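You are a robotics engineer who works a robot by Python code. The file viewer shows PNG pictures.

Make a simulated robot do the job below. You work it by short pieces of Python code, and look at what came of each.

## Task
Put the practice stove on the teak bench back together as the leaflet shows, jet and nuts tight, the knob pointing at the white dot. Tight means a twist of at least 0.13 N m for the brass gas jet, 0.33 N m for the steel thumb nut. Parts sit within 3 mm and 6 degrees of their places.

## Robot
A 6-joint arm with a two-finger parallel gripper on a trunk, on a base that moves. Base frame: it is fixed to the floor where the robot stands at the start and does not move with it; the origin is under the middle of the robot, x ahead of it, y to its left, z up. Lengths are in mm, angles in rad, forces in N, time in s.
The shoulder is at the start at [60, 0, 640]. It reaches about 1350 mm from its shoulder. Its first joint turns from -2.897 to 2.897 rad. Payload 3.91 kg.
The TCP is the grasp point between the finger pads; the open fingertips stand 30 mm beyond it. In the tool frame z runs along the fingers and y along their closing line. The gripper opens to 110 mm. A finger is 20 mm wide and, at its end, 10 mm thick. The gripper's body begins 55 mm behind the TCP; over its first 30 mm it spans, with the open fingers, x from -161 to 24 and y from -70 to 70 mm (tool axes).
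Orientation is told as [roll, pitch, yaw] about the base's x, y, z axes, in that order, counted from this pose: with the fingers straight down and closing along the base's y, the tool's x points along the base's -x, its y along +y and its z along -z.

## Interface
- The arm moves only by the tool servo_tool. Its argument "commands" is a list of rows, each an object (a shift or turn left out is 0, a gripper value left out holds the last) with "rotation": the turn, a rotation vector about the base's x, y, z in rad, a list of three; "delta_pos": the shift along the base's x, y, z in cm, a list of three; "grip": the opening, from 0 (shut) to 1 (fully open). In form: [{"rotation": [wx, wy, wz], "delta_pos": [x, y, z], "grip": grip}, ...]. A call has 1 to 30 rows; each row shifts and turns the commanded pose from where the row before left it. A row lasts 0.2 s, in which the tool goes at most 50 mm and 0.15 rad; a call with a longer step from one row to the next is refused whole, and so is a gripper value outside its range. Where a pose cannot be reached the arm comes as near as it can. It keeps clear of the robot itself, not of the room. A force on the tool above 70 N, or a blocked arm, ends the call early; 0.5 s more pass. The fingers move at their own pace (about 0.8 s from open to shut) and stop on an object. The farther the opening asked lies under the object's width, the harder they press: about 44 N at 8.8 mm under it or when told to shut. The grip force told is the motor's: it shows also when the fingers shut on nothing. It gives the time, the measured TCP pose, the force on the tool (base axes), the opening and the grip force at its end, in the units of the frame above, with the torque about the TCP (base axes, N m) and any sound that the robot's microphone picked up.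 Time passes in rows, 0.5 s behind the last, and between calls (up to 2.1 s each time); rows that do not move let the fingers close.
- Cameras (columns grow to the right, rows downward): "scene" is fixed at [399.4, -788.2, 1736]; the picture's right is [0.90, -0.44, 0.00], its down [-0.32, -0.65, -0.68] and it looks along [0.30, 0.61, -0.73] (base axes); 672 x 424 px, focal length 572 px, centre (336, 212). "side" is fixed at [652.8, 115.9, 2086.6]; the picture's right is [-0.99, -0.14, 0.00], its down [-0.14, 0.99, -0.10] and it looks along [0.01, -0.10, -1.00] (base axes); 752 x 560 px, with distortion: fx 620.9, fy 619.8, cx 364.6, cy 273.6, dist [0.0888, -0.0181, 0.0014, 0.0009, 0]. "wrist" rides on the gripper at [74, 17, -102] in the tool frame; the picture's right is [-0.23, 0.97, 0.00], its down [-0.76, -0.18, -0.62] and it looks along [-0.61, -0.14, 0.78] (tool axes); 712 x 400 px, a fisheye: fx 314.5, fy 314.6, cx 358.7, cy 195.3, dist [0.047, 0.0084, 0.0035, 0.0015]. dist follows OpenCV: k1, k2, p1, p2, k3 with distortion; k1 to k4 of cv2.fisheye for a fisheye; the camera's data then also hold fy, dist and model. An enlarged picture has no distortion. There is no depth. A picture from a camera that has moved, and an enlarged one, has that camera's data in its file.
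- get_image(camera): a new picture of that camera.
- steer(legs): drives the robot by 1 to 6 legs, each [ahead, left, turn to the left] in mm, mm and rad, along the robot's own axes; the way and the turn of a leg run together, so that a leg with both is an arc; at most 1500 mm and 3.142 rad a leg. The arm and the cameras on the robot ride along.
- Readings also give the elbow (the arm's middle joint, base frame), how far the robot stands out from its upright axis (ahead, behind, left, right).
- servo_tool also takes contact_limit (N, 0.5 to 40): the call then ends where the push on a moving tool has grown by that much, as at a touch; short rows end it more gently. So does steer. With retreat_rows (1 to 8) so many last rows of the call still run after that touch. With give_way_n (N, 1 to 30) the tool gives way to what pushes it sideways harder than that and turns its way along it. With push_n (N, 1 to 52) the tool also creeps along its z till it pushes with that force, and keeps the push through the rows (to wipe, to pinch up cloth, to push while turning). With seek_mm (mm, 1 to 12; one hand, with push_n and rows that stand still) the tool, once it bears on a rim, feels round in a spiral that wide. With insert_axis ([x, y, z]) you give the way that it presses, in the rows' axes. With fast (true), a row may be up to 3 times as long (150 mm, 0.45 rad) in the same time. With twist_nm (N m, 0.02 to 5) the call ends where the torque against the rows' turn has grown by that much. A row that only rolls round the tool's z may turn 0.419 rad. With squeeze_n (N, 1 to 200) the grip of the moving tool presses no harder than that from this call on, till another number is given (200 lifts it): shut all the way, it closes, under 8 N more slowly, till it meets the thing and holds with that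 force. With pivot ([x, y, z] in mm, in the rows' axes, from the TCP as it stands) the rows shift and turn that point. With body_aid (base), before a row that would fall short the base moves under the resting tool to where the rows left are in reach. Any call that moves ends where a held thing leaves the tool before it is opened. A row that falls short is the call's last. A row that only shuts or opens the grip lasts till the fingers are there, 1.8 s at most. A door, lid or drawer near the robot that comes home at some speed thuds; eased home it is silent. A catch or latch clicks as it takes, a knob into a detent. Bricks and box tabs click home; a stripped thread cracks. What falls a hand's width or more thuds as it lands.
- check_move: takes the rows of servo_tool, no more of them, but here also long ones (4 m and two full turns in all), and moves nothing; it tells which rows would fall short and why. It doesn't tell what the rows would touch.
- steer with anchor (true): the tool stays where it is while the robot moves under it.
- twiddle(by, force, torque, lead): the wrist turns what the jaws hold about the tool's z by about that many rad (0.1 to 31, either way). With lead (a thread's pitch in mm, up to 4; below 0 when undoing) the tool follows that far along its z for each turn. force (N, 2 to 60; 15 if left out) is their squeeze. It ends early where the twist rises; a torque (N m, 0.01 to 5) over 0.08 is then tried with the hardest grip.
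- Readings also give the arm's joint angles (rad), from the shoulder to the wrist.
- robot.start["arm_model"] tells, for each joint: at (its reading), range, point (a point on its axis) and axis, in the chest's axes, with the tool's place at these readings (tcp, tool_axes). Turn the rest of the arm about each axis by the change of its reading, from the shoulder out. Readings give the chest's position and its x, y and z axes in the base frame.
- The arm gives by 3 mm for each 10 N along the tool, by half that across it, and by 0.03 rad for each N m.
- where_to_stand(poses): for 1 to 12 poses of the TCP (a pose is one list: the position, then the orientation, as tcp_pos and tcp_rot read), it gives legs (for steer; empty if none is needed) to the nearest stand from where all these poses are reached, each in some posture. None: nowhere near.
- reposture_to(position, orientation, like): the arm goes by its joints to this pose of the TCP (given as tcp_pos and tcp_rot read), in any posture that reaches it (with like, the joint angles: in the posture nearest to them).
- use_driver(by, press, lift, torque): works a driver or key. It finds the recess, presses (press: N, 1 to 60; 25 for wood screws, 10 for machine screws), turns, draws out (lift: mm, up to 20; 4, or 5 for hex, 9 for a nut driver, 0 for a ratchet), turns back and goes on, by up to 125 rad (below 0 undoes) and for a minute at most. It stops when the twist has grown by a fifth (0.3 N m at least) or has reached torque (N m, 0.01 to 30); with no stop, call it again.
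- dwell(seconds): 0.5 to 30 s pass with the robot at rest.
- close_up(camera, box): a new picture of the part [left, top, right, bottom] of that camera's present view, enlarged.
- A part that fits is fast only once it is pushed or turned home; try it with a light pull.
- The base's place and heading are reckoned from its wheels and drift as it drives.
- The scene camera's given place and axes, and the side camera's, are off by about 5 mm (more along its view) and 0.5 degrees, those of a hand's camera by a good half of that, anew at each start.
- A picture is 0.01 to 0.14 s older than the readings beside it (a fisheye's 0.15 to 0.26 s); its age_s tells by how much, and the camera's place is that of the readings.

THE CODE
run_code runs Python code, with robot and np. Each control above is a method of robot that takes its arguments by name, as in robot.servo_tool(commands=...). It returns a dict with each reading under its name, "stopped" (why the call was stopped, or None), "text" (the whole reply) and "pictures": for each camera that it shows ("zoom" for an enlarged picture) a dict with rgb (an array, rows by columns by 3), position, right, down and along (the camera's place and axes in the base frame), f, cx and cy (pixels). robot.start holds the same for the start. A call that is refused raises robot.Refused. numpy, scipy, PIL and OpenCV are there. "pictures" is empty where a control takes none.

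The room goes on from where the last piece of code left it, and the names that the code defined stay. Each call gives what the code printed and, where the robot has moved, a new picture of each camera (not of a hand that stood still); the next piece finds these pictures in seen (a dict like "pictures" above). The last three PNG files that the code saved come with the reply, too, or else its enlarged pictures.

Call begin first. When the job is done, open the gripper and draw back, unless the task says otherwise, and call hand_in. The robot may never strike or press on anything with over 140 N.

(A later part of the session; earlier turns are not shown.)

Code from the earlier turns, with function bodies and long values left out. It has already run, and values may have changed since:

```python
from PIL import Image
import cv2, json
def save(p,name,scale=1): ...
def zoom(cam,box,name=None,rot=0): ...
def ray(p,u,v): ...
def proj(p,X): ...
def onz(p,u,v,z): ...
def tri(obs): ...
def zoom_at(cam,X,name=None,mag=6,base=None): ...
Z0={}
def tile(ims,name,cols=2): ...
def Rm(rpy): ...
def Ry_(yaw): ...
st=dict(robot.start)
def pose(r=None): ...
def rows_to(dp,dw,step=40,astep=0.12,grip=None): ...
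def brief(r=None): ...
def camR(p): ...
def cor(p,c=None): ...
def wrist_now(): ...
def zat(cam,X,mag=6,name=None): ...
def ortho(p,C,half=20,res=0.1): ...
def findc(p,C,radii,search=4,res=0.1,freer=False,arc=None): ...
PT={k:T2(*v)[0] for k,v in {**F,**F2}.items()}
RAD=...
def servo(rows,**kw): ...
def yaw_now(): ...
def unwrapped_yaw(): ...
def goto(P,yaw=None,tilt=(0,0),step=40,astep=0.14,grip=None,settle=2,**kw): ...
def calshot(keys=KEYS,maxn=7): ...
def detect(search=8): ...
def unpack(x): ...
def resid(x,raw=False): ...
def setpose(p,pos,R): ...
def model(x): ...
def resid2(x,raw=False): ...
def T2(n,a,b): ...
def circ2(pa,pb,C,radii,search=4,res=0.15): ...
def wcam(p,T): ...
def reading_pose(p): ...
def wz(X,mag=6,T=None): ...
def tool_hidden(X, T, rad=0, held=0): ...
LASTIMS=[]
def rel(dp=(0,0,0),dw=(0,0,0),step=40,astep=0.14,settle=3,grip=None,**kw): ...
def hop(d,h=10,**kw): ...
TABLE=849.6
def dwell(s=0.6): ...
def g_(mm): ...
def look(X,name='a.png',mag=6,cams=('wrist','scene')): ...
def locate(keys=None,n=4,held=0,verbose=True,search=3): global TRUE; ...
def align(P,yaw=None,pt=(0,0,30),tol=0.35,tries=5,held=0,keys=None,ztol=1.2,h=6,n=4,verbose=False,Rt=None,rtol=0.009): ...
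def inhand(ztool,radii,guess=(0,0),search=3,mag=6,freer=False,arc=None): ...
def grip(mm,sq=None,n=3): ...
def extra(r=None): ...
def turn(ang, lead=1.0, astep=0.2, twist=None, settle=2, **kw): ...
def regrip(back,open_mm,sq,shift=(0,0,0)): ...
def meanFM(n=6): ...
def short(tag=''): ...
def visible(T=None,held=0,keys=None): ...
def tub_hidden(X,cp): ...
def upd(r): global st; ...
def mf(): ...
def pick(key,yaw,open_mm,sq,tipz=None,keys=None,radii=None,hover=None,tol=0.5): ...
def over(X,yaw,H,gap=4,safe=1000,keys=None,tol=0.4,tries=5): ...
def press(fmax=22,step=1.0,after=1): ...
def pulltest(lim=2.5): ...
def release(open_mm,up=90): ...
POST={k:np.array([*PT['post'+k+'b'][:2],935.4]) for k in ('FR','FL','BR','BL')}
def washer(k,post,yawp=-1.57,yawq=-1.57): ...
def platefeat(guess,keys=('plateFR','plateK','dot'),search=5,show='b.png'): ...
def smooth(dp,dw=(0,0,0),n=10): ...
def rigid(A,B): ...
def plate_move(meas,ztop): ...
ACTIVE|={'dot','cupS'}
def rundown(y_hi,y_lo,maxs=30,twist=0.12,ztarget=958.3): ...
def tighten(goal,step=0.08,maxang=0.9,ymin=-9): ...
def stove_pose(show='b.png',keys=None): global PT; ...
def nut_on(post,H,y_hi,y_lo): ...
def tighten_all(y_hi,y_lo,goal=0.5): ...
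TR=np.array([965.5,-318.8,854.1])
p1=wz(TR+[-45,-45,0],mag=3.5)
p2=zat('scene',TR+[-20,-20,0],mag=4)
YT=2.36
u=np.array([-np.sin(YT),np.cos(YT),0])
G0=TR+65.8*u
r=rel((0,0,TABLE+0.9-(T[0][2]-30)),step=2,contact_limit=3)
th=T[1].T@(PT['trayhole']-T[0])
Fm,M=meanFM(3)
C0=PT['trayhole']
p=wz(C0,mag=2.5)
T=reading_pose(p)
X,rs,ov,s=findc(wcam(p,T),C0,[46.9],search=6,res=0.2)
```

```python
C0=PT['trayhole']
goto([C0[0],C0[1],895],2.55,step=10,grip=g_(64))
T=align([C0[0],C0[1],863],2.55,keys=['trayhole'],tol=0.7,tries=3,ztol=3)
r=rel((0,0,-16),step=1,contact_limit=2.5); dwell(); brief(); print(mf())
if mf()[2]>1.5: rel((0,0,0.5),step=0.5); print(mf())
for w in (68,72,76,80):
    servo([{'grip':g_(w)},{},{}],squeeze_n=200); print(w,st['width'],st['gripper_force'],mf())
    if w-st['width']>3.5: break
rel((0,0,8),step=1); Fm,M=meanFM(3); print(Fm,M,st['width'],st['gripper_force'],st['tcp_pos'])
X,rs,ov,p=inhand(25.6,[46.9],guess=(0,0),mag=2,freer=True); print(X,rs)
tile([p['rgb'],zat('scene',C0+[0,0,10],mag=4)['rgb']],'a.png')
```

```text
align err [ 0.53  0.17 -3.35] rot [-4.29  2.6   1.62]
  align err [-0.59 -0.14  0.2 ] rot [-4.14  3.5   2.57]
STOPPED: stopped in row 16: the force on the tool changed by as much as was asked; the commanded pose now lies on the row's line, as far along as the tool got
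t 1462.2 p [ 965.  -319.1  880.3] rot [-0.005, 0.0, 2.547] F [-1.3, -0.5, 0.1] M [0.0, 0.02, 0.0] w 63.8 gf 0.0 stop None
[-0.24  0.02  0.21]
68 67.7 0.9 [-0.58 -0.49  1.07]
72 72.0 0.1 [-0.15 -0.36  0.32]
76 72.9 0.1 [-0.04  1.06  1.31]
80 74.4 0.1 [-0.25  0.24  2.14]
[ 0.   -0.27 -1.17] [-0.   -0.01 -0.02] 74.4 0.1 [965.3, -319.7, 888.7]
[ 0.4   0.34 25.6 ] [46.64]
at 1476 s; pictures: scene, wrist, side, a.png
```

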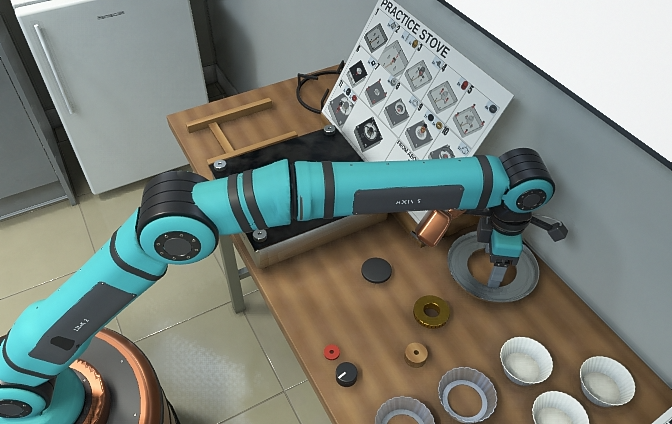

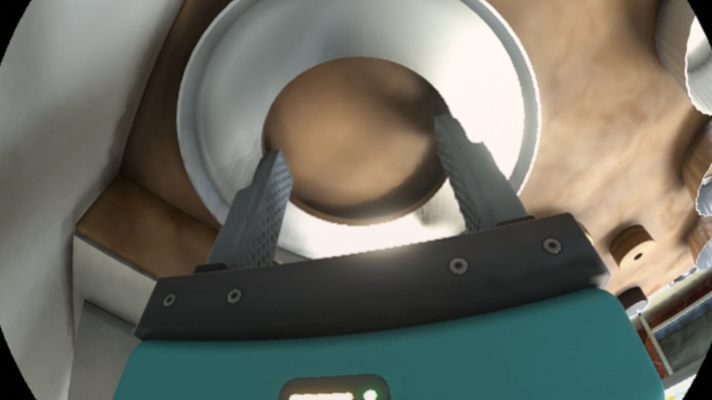

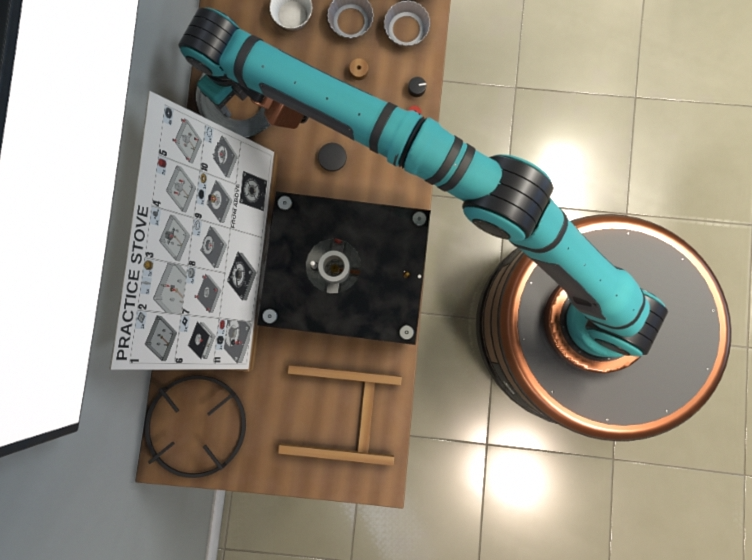

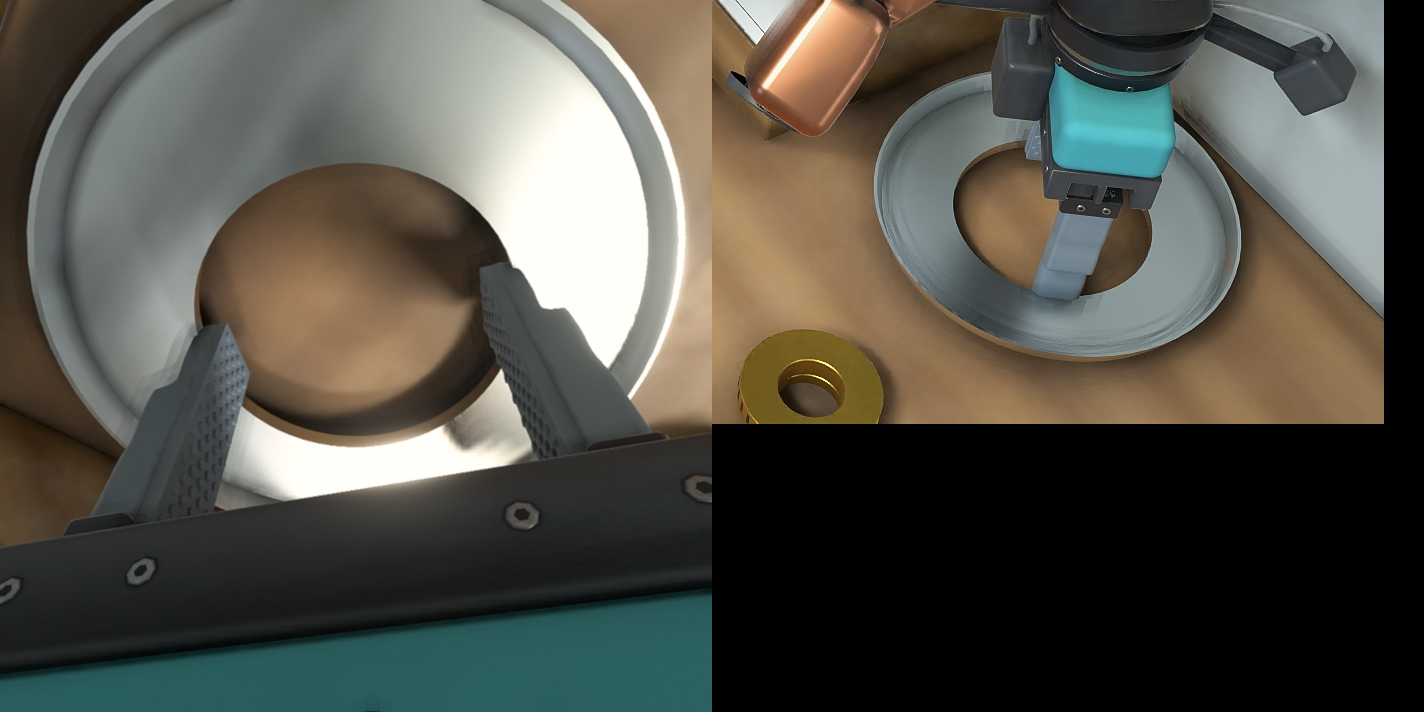

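```python
for i in range(3):
    dwell(5); X,rs,ov,p=inhand(25.6,[46.9],guess=(0,0),mag=2,freer=True); X2,rs2,ov2,p2=inhand(17.8,[85.3],guess=(0,0),mag=1.8,freer=True,arc=(np.pi/2,3*np.pi/2)); print(X,rs,X2,rs2,st['width'],mf())
tile([ov,ov2],'a.png')
```

```text
[ 0.41  0.34 25.6 ] [46.64] [ 0.81 -0.7  17.8 ] [84.85] 74.4 [-0.02  0.16 -1.3 ]
[ 0.41  0.34 25.6 ] [46.64] [ 0.78 -0.69 17.8 ] [84.87] 74.4 [ 0.01 -0.07 -1.33]
[ 0.41  0.34 25.6 ] [46.65] [ 0.78 -0.69 17.8 ] [84.87] 74.4 [-0.02  0.01 -1.29]
at 1493 s; pictures: scene, wrist, side, a.png
```

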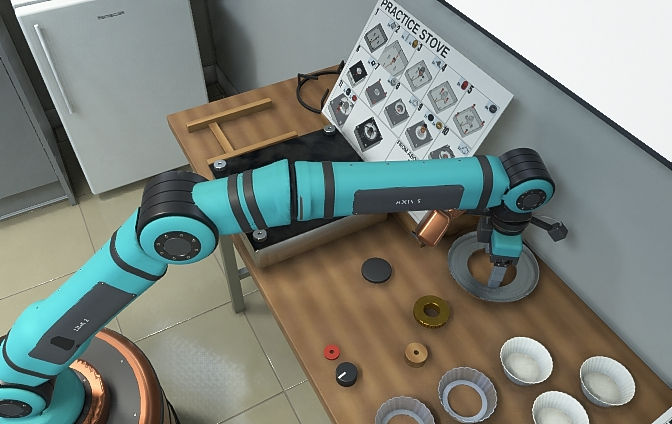

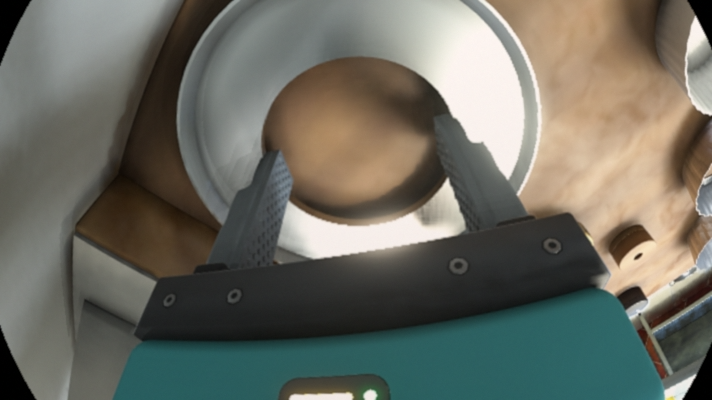

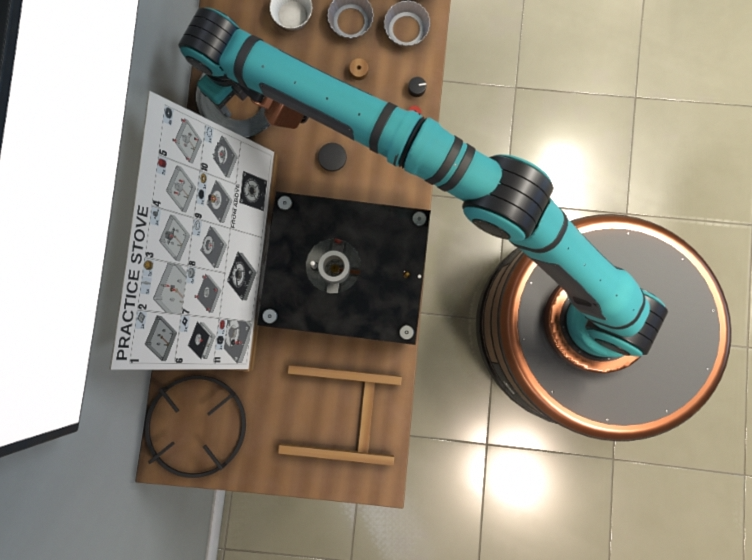

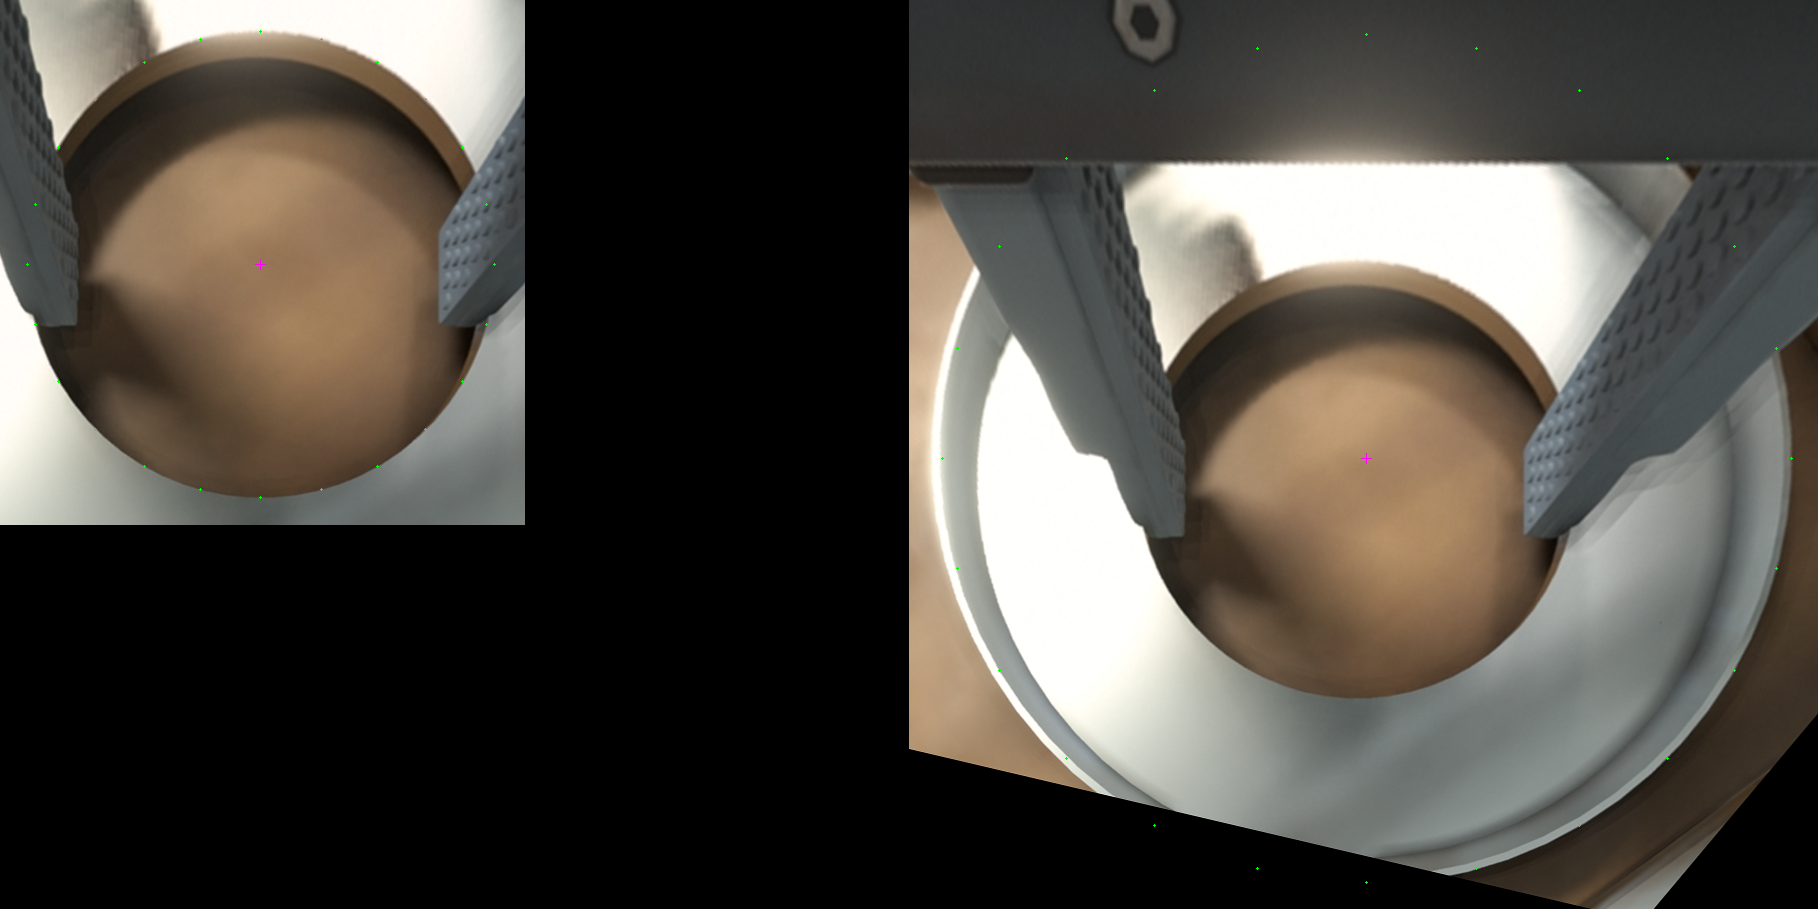

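```python
TC=np.array([725.4,-0.35,0]); HT=np.array([0.1,0.3,30.3])
def sm(P,n=None,dw=(0,0,0),**kw):
    dp=np.array(P,float)-pose()[0]; n=n or int(max(3,np.ceil(np.linalg.norm(dp)/14),np.ceil(np.linalg.norm(dw)/0.08)))
    rows=smooth(dp,dw,n)+[{},{}]
    while rows:
        r=servo(rows[:30],**kw); rows=rows[30:]
        if r['stopped']: raise RuntimeError('stopped')
sm([935,-330,935]); sm([780,-300,998]); sm([725.4,-0.35,998],dw=(0,0,0.1)); dwell(); print(mf(),st['width'])
T=align([TC[0],TC[1],952],None,pt=HT,keys=['cupS'],tol=0.45,tries=4,verbose=True,h=4); tile(LASTIMS,'b.png',4)
r=rel((0,0,-18),step=2,contact_limit=3,settle=1)
if not r['stopped']: r=rel((0,0,-14),step=0.8,contact_limit=3)
dwell(); brief(); print(mf(),'tray bottom',st['tcp_pos'][2]-30.3)
look([725,0,930],mag=2.5);
```

```text
[ 0.04  0.24 -1.17] 74.4
locate ['cupS'] P [724.7    0.34 996.81] rpy(mrad) [  -0.01    4.19 2654.36] d [0.01 1.45 0.15] maxres 0.01
  align err [  0.64  -0.32 -14.51] rot [ 1.96  3.7  -0.  ]
locate ['cupS'] P [724.96   0.08 981.63] rpy(mrad) [  -0.5     2.98 2653.93] d [0.07 1.59 0.14] maxres 0.01
  align err [ 0.41 -0.09  0.67] rot [ 0.96  2.87 -0.  ]
STOPPED: stopped in row 19: the force on the tool changed by as much as was asked; the commanded pose now lies on the row's line, as far along as the tool got
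t 1514.6 p [725.2   0.  954.5] rot [-0.004, -0.003, 2.654] F [-0.5, -0.4, 0.4] M [0.08, 0.1, 0.0] w 74.4 gf 0.1 stop None
[ 0.07 -0.06  1.03] tray bottom 924.2
at 1515 s; pictures: scene, wrist, side, b.png, a.png
```

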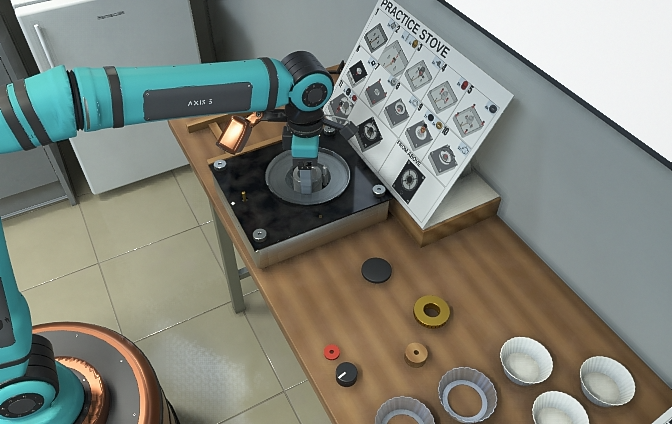

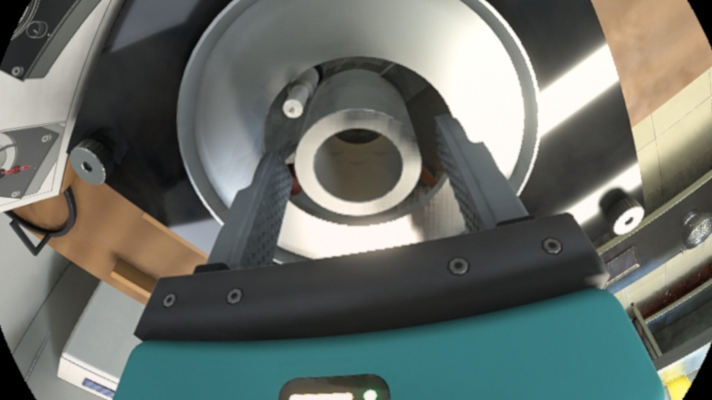

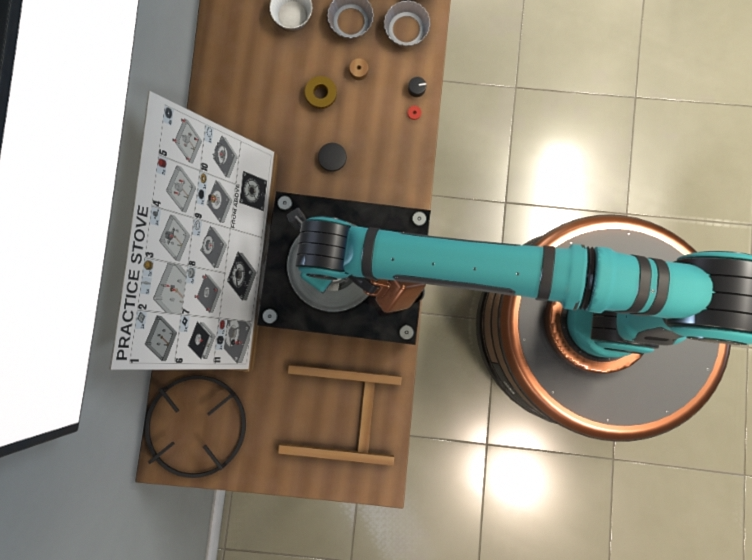

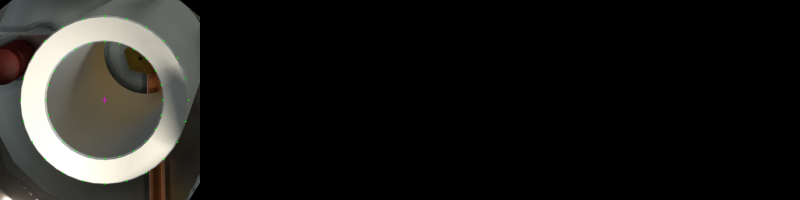

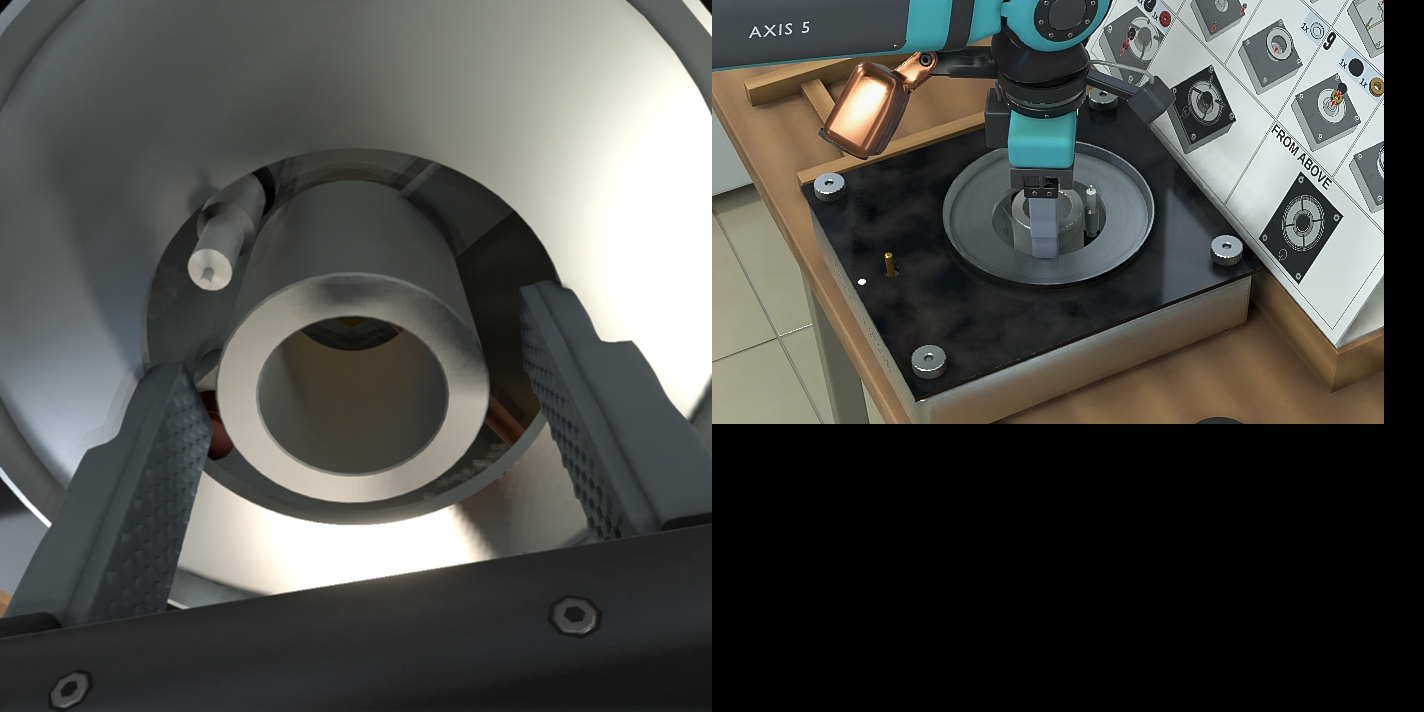

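```python
servo([{'grip':g_(66.5)},{},{},{}]); print(st['width'],mf())
r=rel((0,0,24),step=3,contact_limit=3,settle=0); rel((0,0,60))
goto([790,-330,1040],2.5,grip=g_(80)); dwell()
ims=[]
for nm,z,rad in (('hole',929.8,[46.9]),('rim',937.8,[85.3]),('cup',935.6,[28.8,20])):
    C0=np.array([725.4,-0.3,z]); X,rs,ov,s=findc(cor(zat('side',C0,mag=5)),C0,rad,res=0.25,freer=True); print(nm,X,rs); ims.append(cv2.resize(ov,(500,500)))
tile(ims,'b.png',3)
pa=wz(PT['crown'],mag=5);pb=wz(PT['cap'],mag=6); tile([pa['rgb'],pb['rgb']],'a.png')
```

```text
66.0 [0.09 0.19 0.35]
hole [724.36  -0.35 929.8 ] [46.6]
rim [724.57  -0.7  937.8 ] [85.98]
cup [724.2    0.33 935.6 ] [28.89 20.11]
at 1523 s; pictures: scene, wrist, side, b.png, a.png
```

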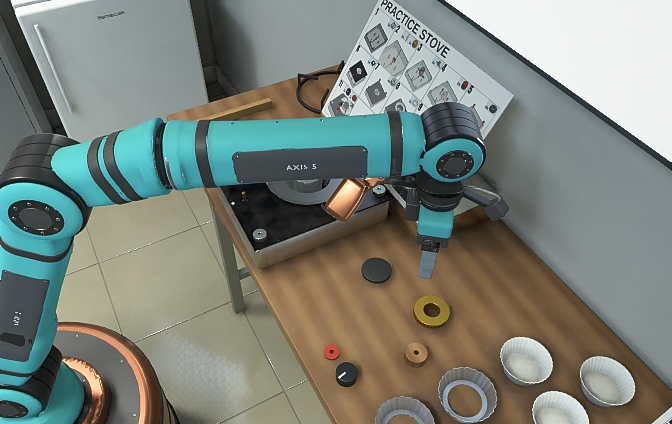

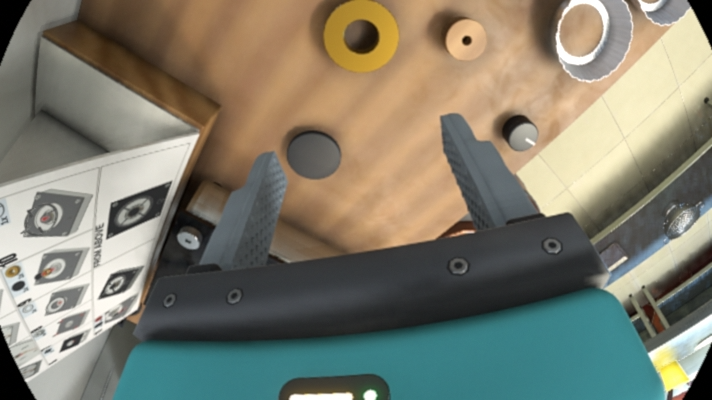

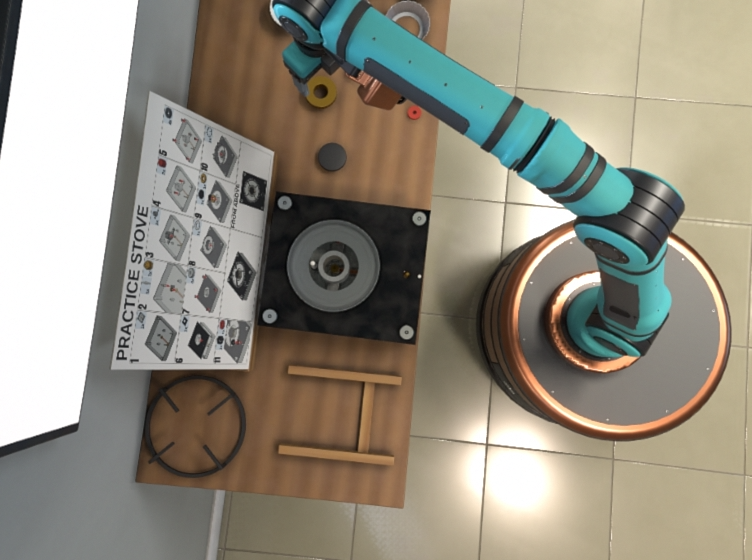

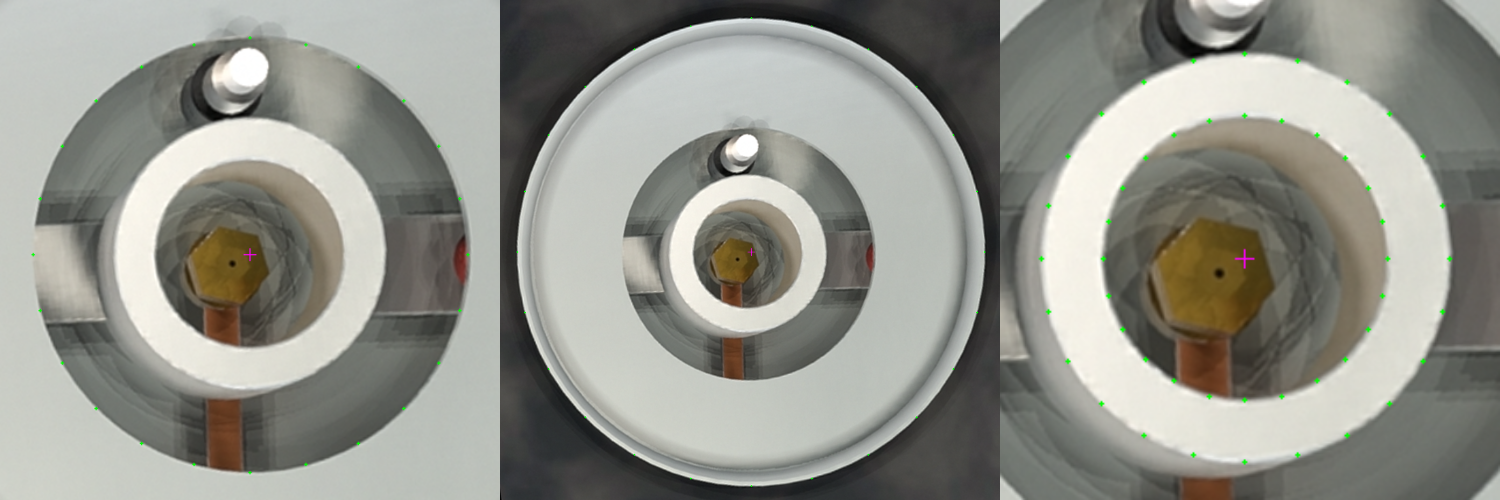

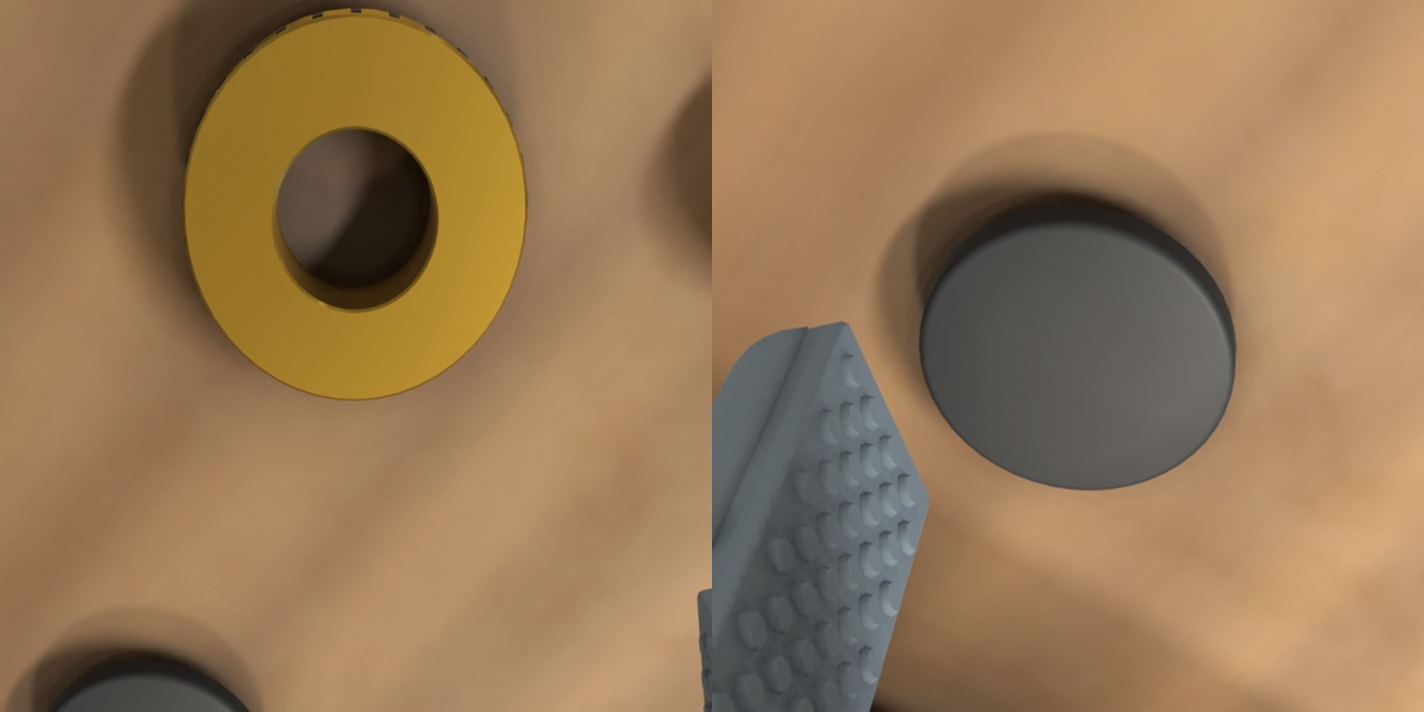

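```python
ims=[]
for k in POST:
    C0=np.array([*POST[k][:2],937.0]); X,rs,ov,s=findc(cor(zat('side',C0)),C0,[12.25,3.7],freer=True); PT['nut'+k]=X; RAD['nut'+k]=[12.25,3.6]; print(k,X,X-C0,rs); ims.append(ov)
C0=PT['cupS']; X,rs,ov,s=findc(cor(zat('side',C0)),C0,[28.8,20],res=0.15); print('cup',X); PT['cupS']=X
tile(ims,'b.png',4)
ACTIVE|={'nut'+k for k in POST}
res=pick('crown',2.55,78,25,tipz=857.5,hover=880); print(res,mf())
look(pose()[0]+[0,0,-30],'a.png',mag=4);
```

```text
FR [ 578.12 -110.81  937.  ] [-1.15  0.22  0.  ] [12.55  3.62]
FL [573.28 103.27 937.  ] [0.4  0.28 0.  ] [12.52  3.5 ]
BR [ 832.42 -105.04  937.  ] [-0.82 -1.46  0.  ] [12.55  3.51]
BL [827.51 109.1  937.  ] [ 0.43 -1.44  0.  ] [12.57  3.57]
cup [724.23   0.28 935.6 ]
  align err [ 0.71  0.11 -0.  ] rot [-3.04  0.98 -0.51]
  align err [0.71 0.16 0.13] rot [-3.02  1.   -0.49]
  align err [ 0.45 -0.21  0.23] rot [-3.04  0.97 -0.49]
locate ['crown'] P [ 805.89 -354.34  887.65] rpy(mrad) [  -3.11   -1.69 2550.92] d [-0.58 -0.77 -0.03] maxres 0.01
in tool before grip [-0.2  -0.12 20.62] tip z 857.6498911540889
w 63.3 gf 21.9 [1.3, 0.5, 0.0]
in hand [-0.19  0.25 20.62] w 63.3
(array([-0.19,  0.25, 38.05]), array([-0.19,  0.25, 20.62])) [ 0.15  0.01 -2.49]
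at 1538 s; pictures: scene, wrist, side, b.png, hand.png, a.png
```

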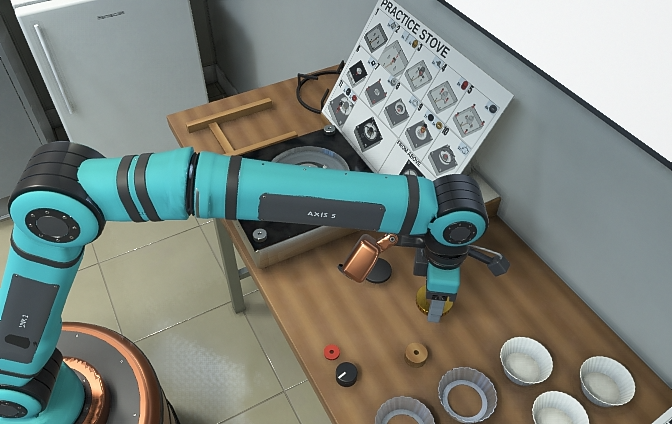

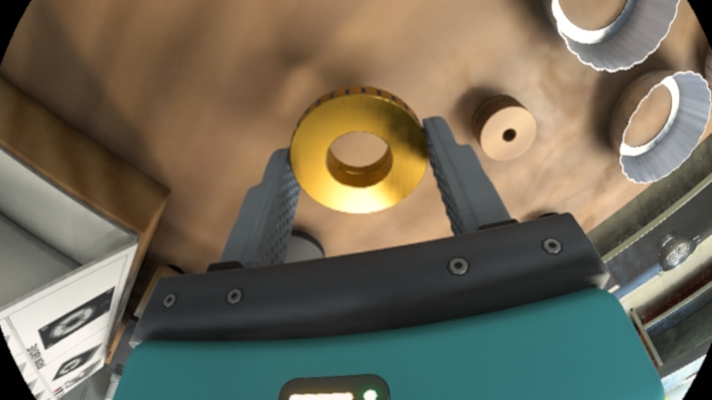

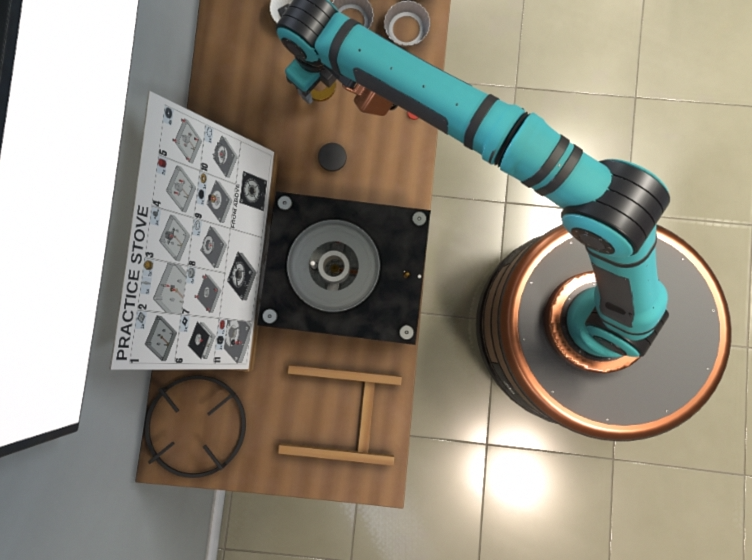

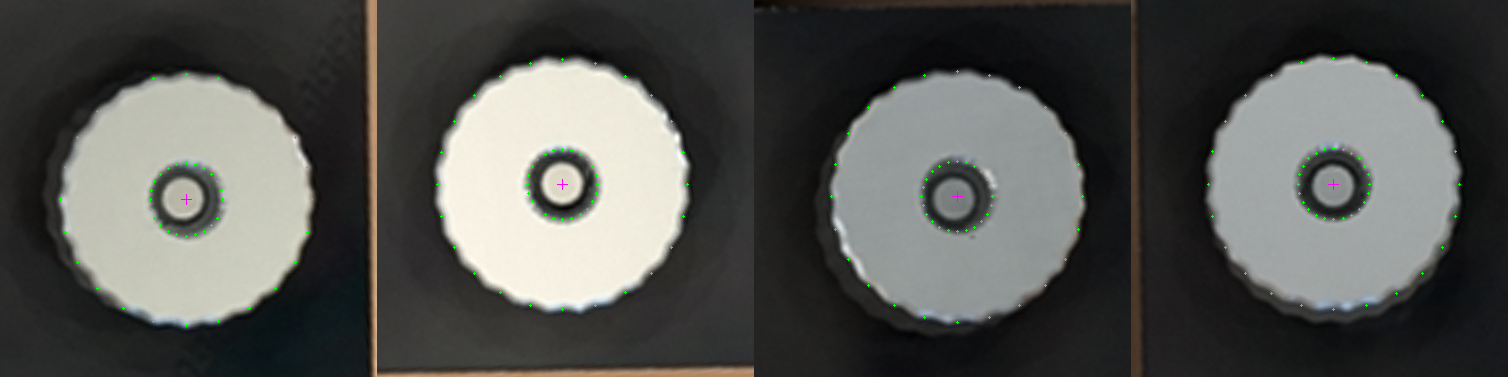

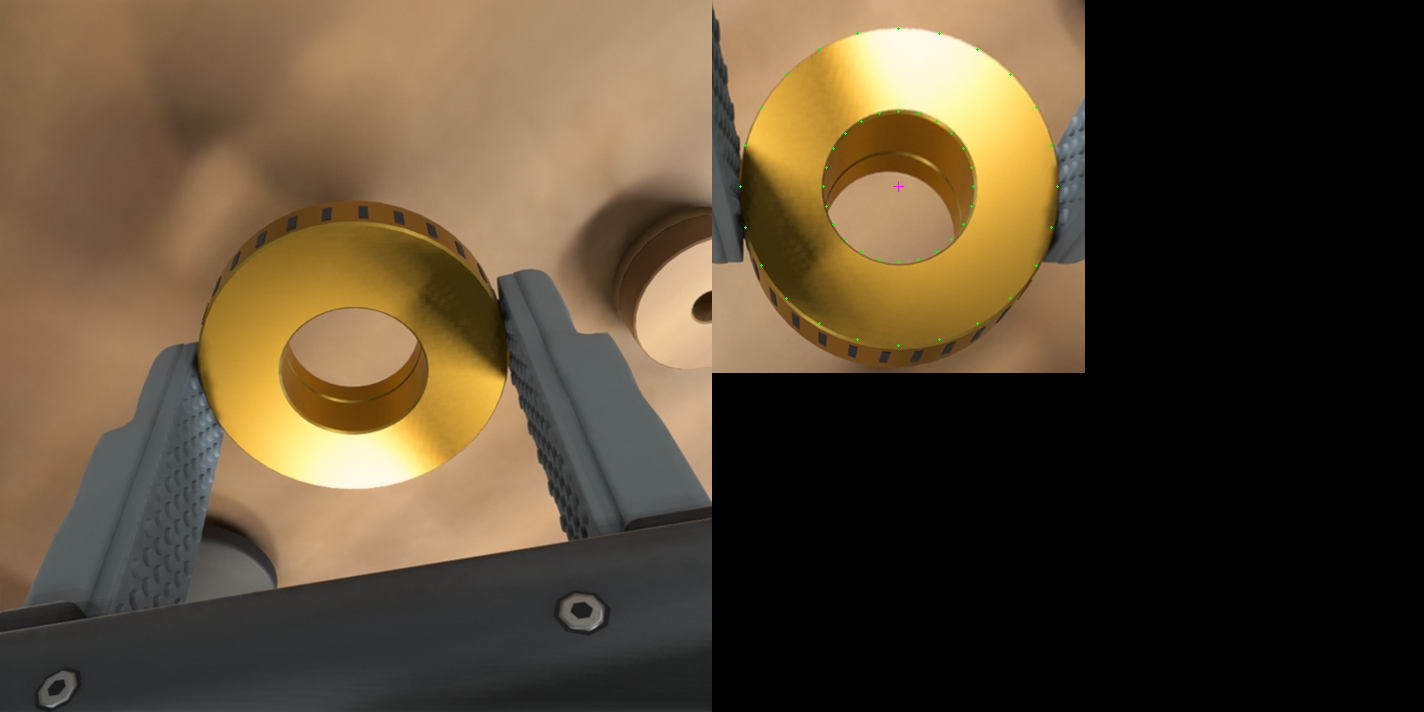

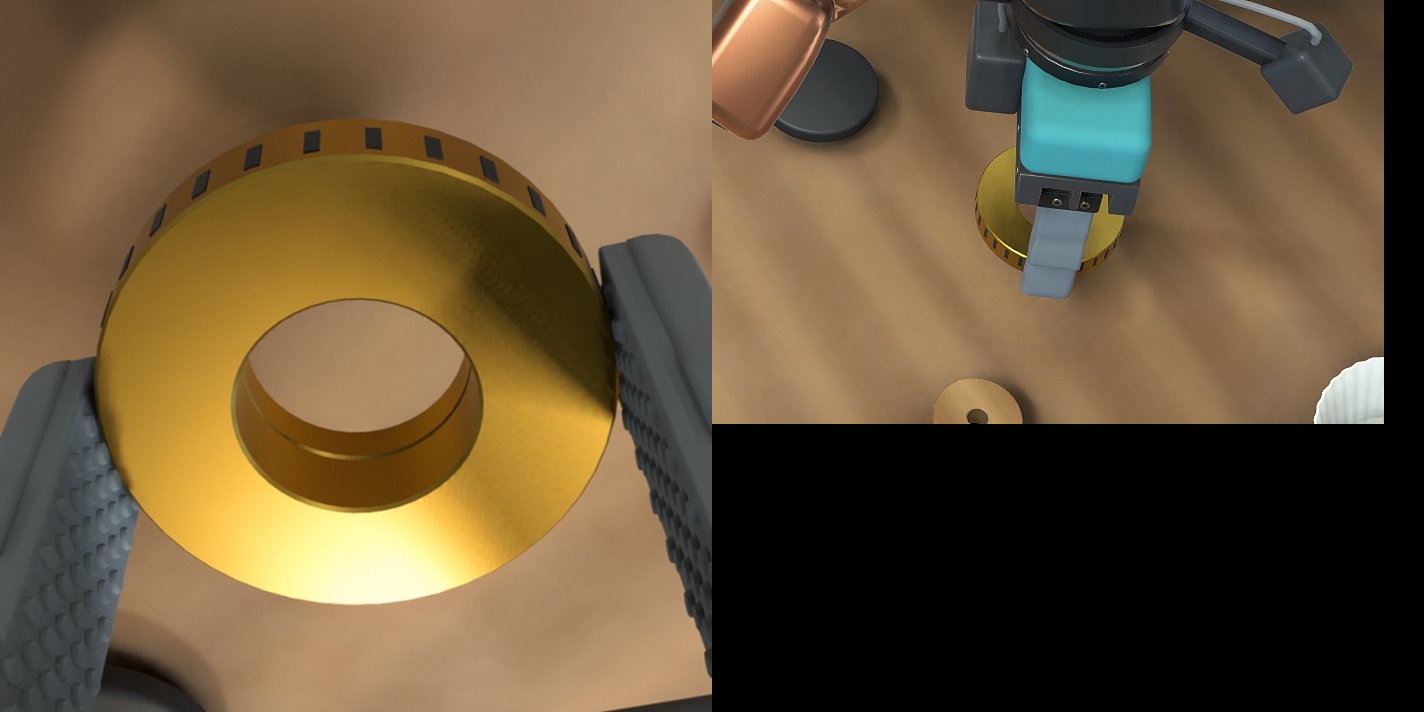

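```python
H=res[0]; CS=PT['cupS'].copy()
rel((0,0,100)); goto([740,-150,1025],2.62)
T=over(CS,2.62,H,gap=6,safe=1020,keys=['nutBL','nutFR'],tol=0.4)
r=rel((0,0,-16),step=0.8,contact_limit=3.5); dwell(); print(mf(),'spigot bottom',st['tcp_pos'][2]-H[2],'crown top',st['tcp_pos'][2]-20.6); look(CS+[0,0,8],mag=4);
```

```text
locate ['nutBL', 'nutFR'] P [723.23  -0.66 987.54] rpy(mrad) [  -3.33    2.67 2620.77] d [-0.31  0.25 -0.9 ] maxres 0.01
  align err [ 1.13  1.   -7.89] rot [-1.56  3.98 -0.78]
locate ['nutBL', 'nutFR'] P [723.53   0.9  979.59] rpy(mrad) [  -3.3     3.57 2620.65] d [ 0.25  0.46 -0.85] maxres 0.01
  align err [ 0.81 -0.54  0.06] rot [-1.09  4.74 -0.66]
locate ['nutBL', 'nutFR'] P [724.4    0.61 979.58] rpy(mrad) [  -3.94    2.37 2620.39] d [ 0.43  0.53 -0.74] maxres 0.01
  align err [-0.04 -0.29  0.07] rot [-2.23  4.02 -0.39]
STOPPED: stopped in row 19: the force on the tool changed by as much as was asked; the commanded pose now lies on the row's line, as far along as the tool got
[ 0.48  0.02 -1.93] spigot bottom 930.4501088459111 crown top 947.9
at 1553 s; pictures: scene, wrist, side, b.png, a.png
```

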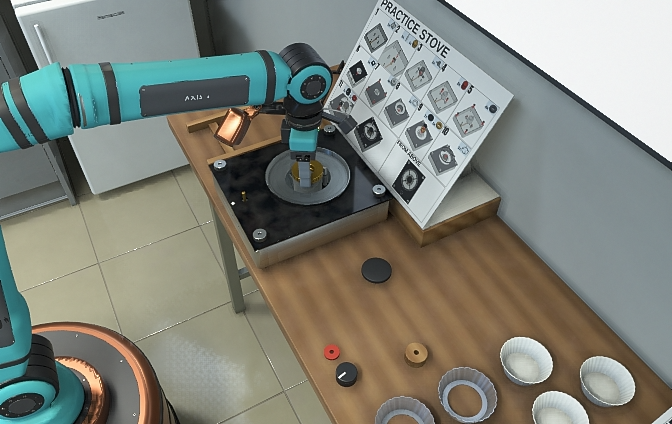

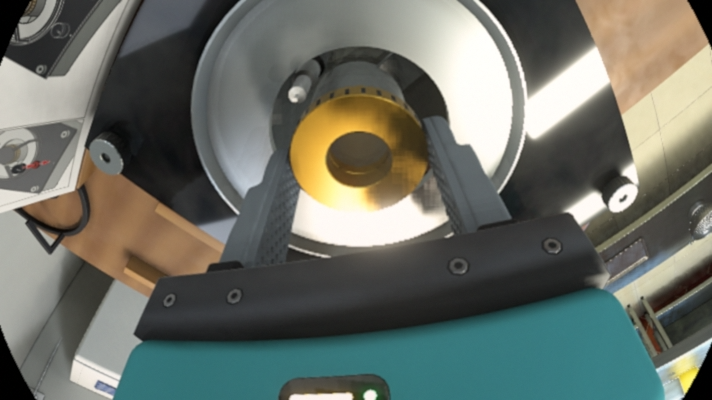

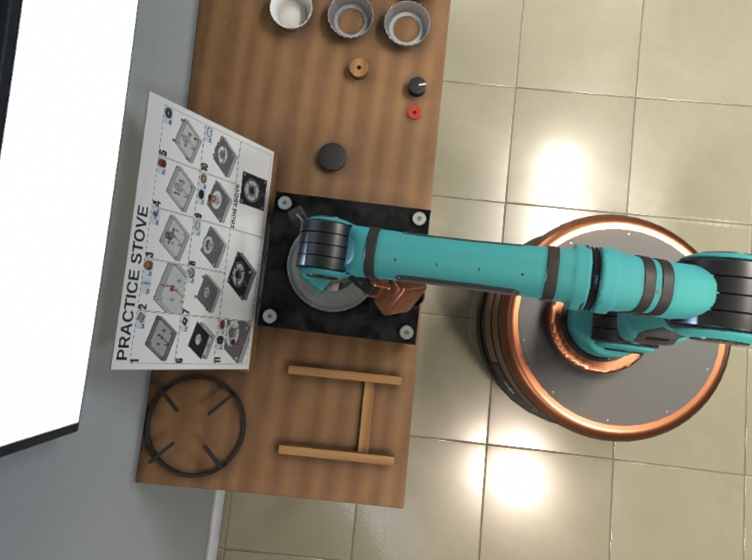

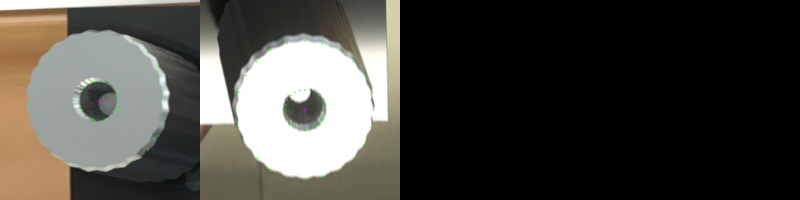

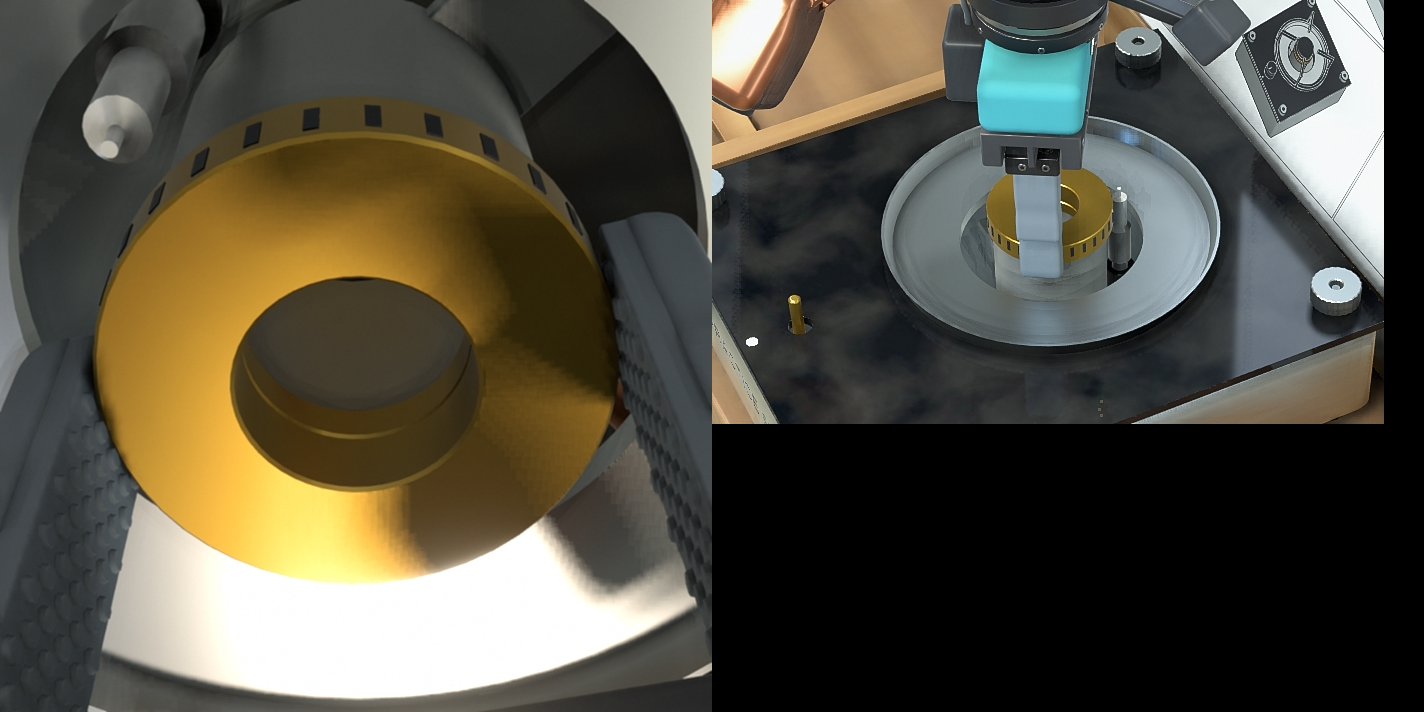

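```python
rel((0,0,-2),step=0.5); print(mf(),st['tcp_pos'])
rel((0,0,0.8),step=0.8)
release(74,80)
RAD['cap']=[28.4]
goto([745,-200,1030],2.62,grip=g_(72)); goto([PT['cap'][0]+25,PT['cap'][1]-30,1000],-1.57,astep=0.148)
goto([PT['cap'][0],PT['cap'][1]-45,925],-1.57); dwell()
C0=np.array([724.3,0.2,947.6]); X,rs,ov,s=findc(cor(zat('side',C0)),C0,RAD['crown'],res=0.15); print('crown',X); PT['crownS']=X
T=locate(); p=wz(PT['cap'],mag=4); c=wcam(p,T)
X,rs,ov,s=findc(c,PT['cap'],[28.4],res=0.1,freer=True); print(X,rs)
q=Z0['C','scene']; im=q['rgb'].copy()
for z in (861.8,856,854,852,849.6):
    for a in np.linspace(0,2*np.pi,40):
        u,v=proj(cor(q),[PT['cap'][0]+28.4*np.cos(a),PT['cap'][1]+28.4*np.sin(a),z]); 
        if z in (861.8,854): im[int(v),int(u)]=(255,0,0) if z>860 else (0,255,0)
tile([p['rgb'],np.array(Image.fromarray(im).crop((40,70,260,270)).resize((770,700),Image.LANCZOS))],'a.png')
```

```text
[-0.23 -0.91  2.75] [723.9, 0.9, 968.4]
crown [724.71   0.07 947.6 ]
locate: readings only [ 762.02 -273.02  925.73]
[ 764.   -226.39  861.81] [28.59]
at 1571 s; pictures: scene, wrist, side, a.png
```

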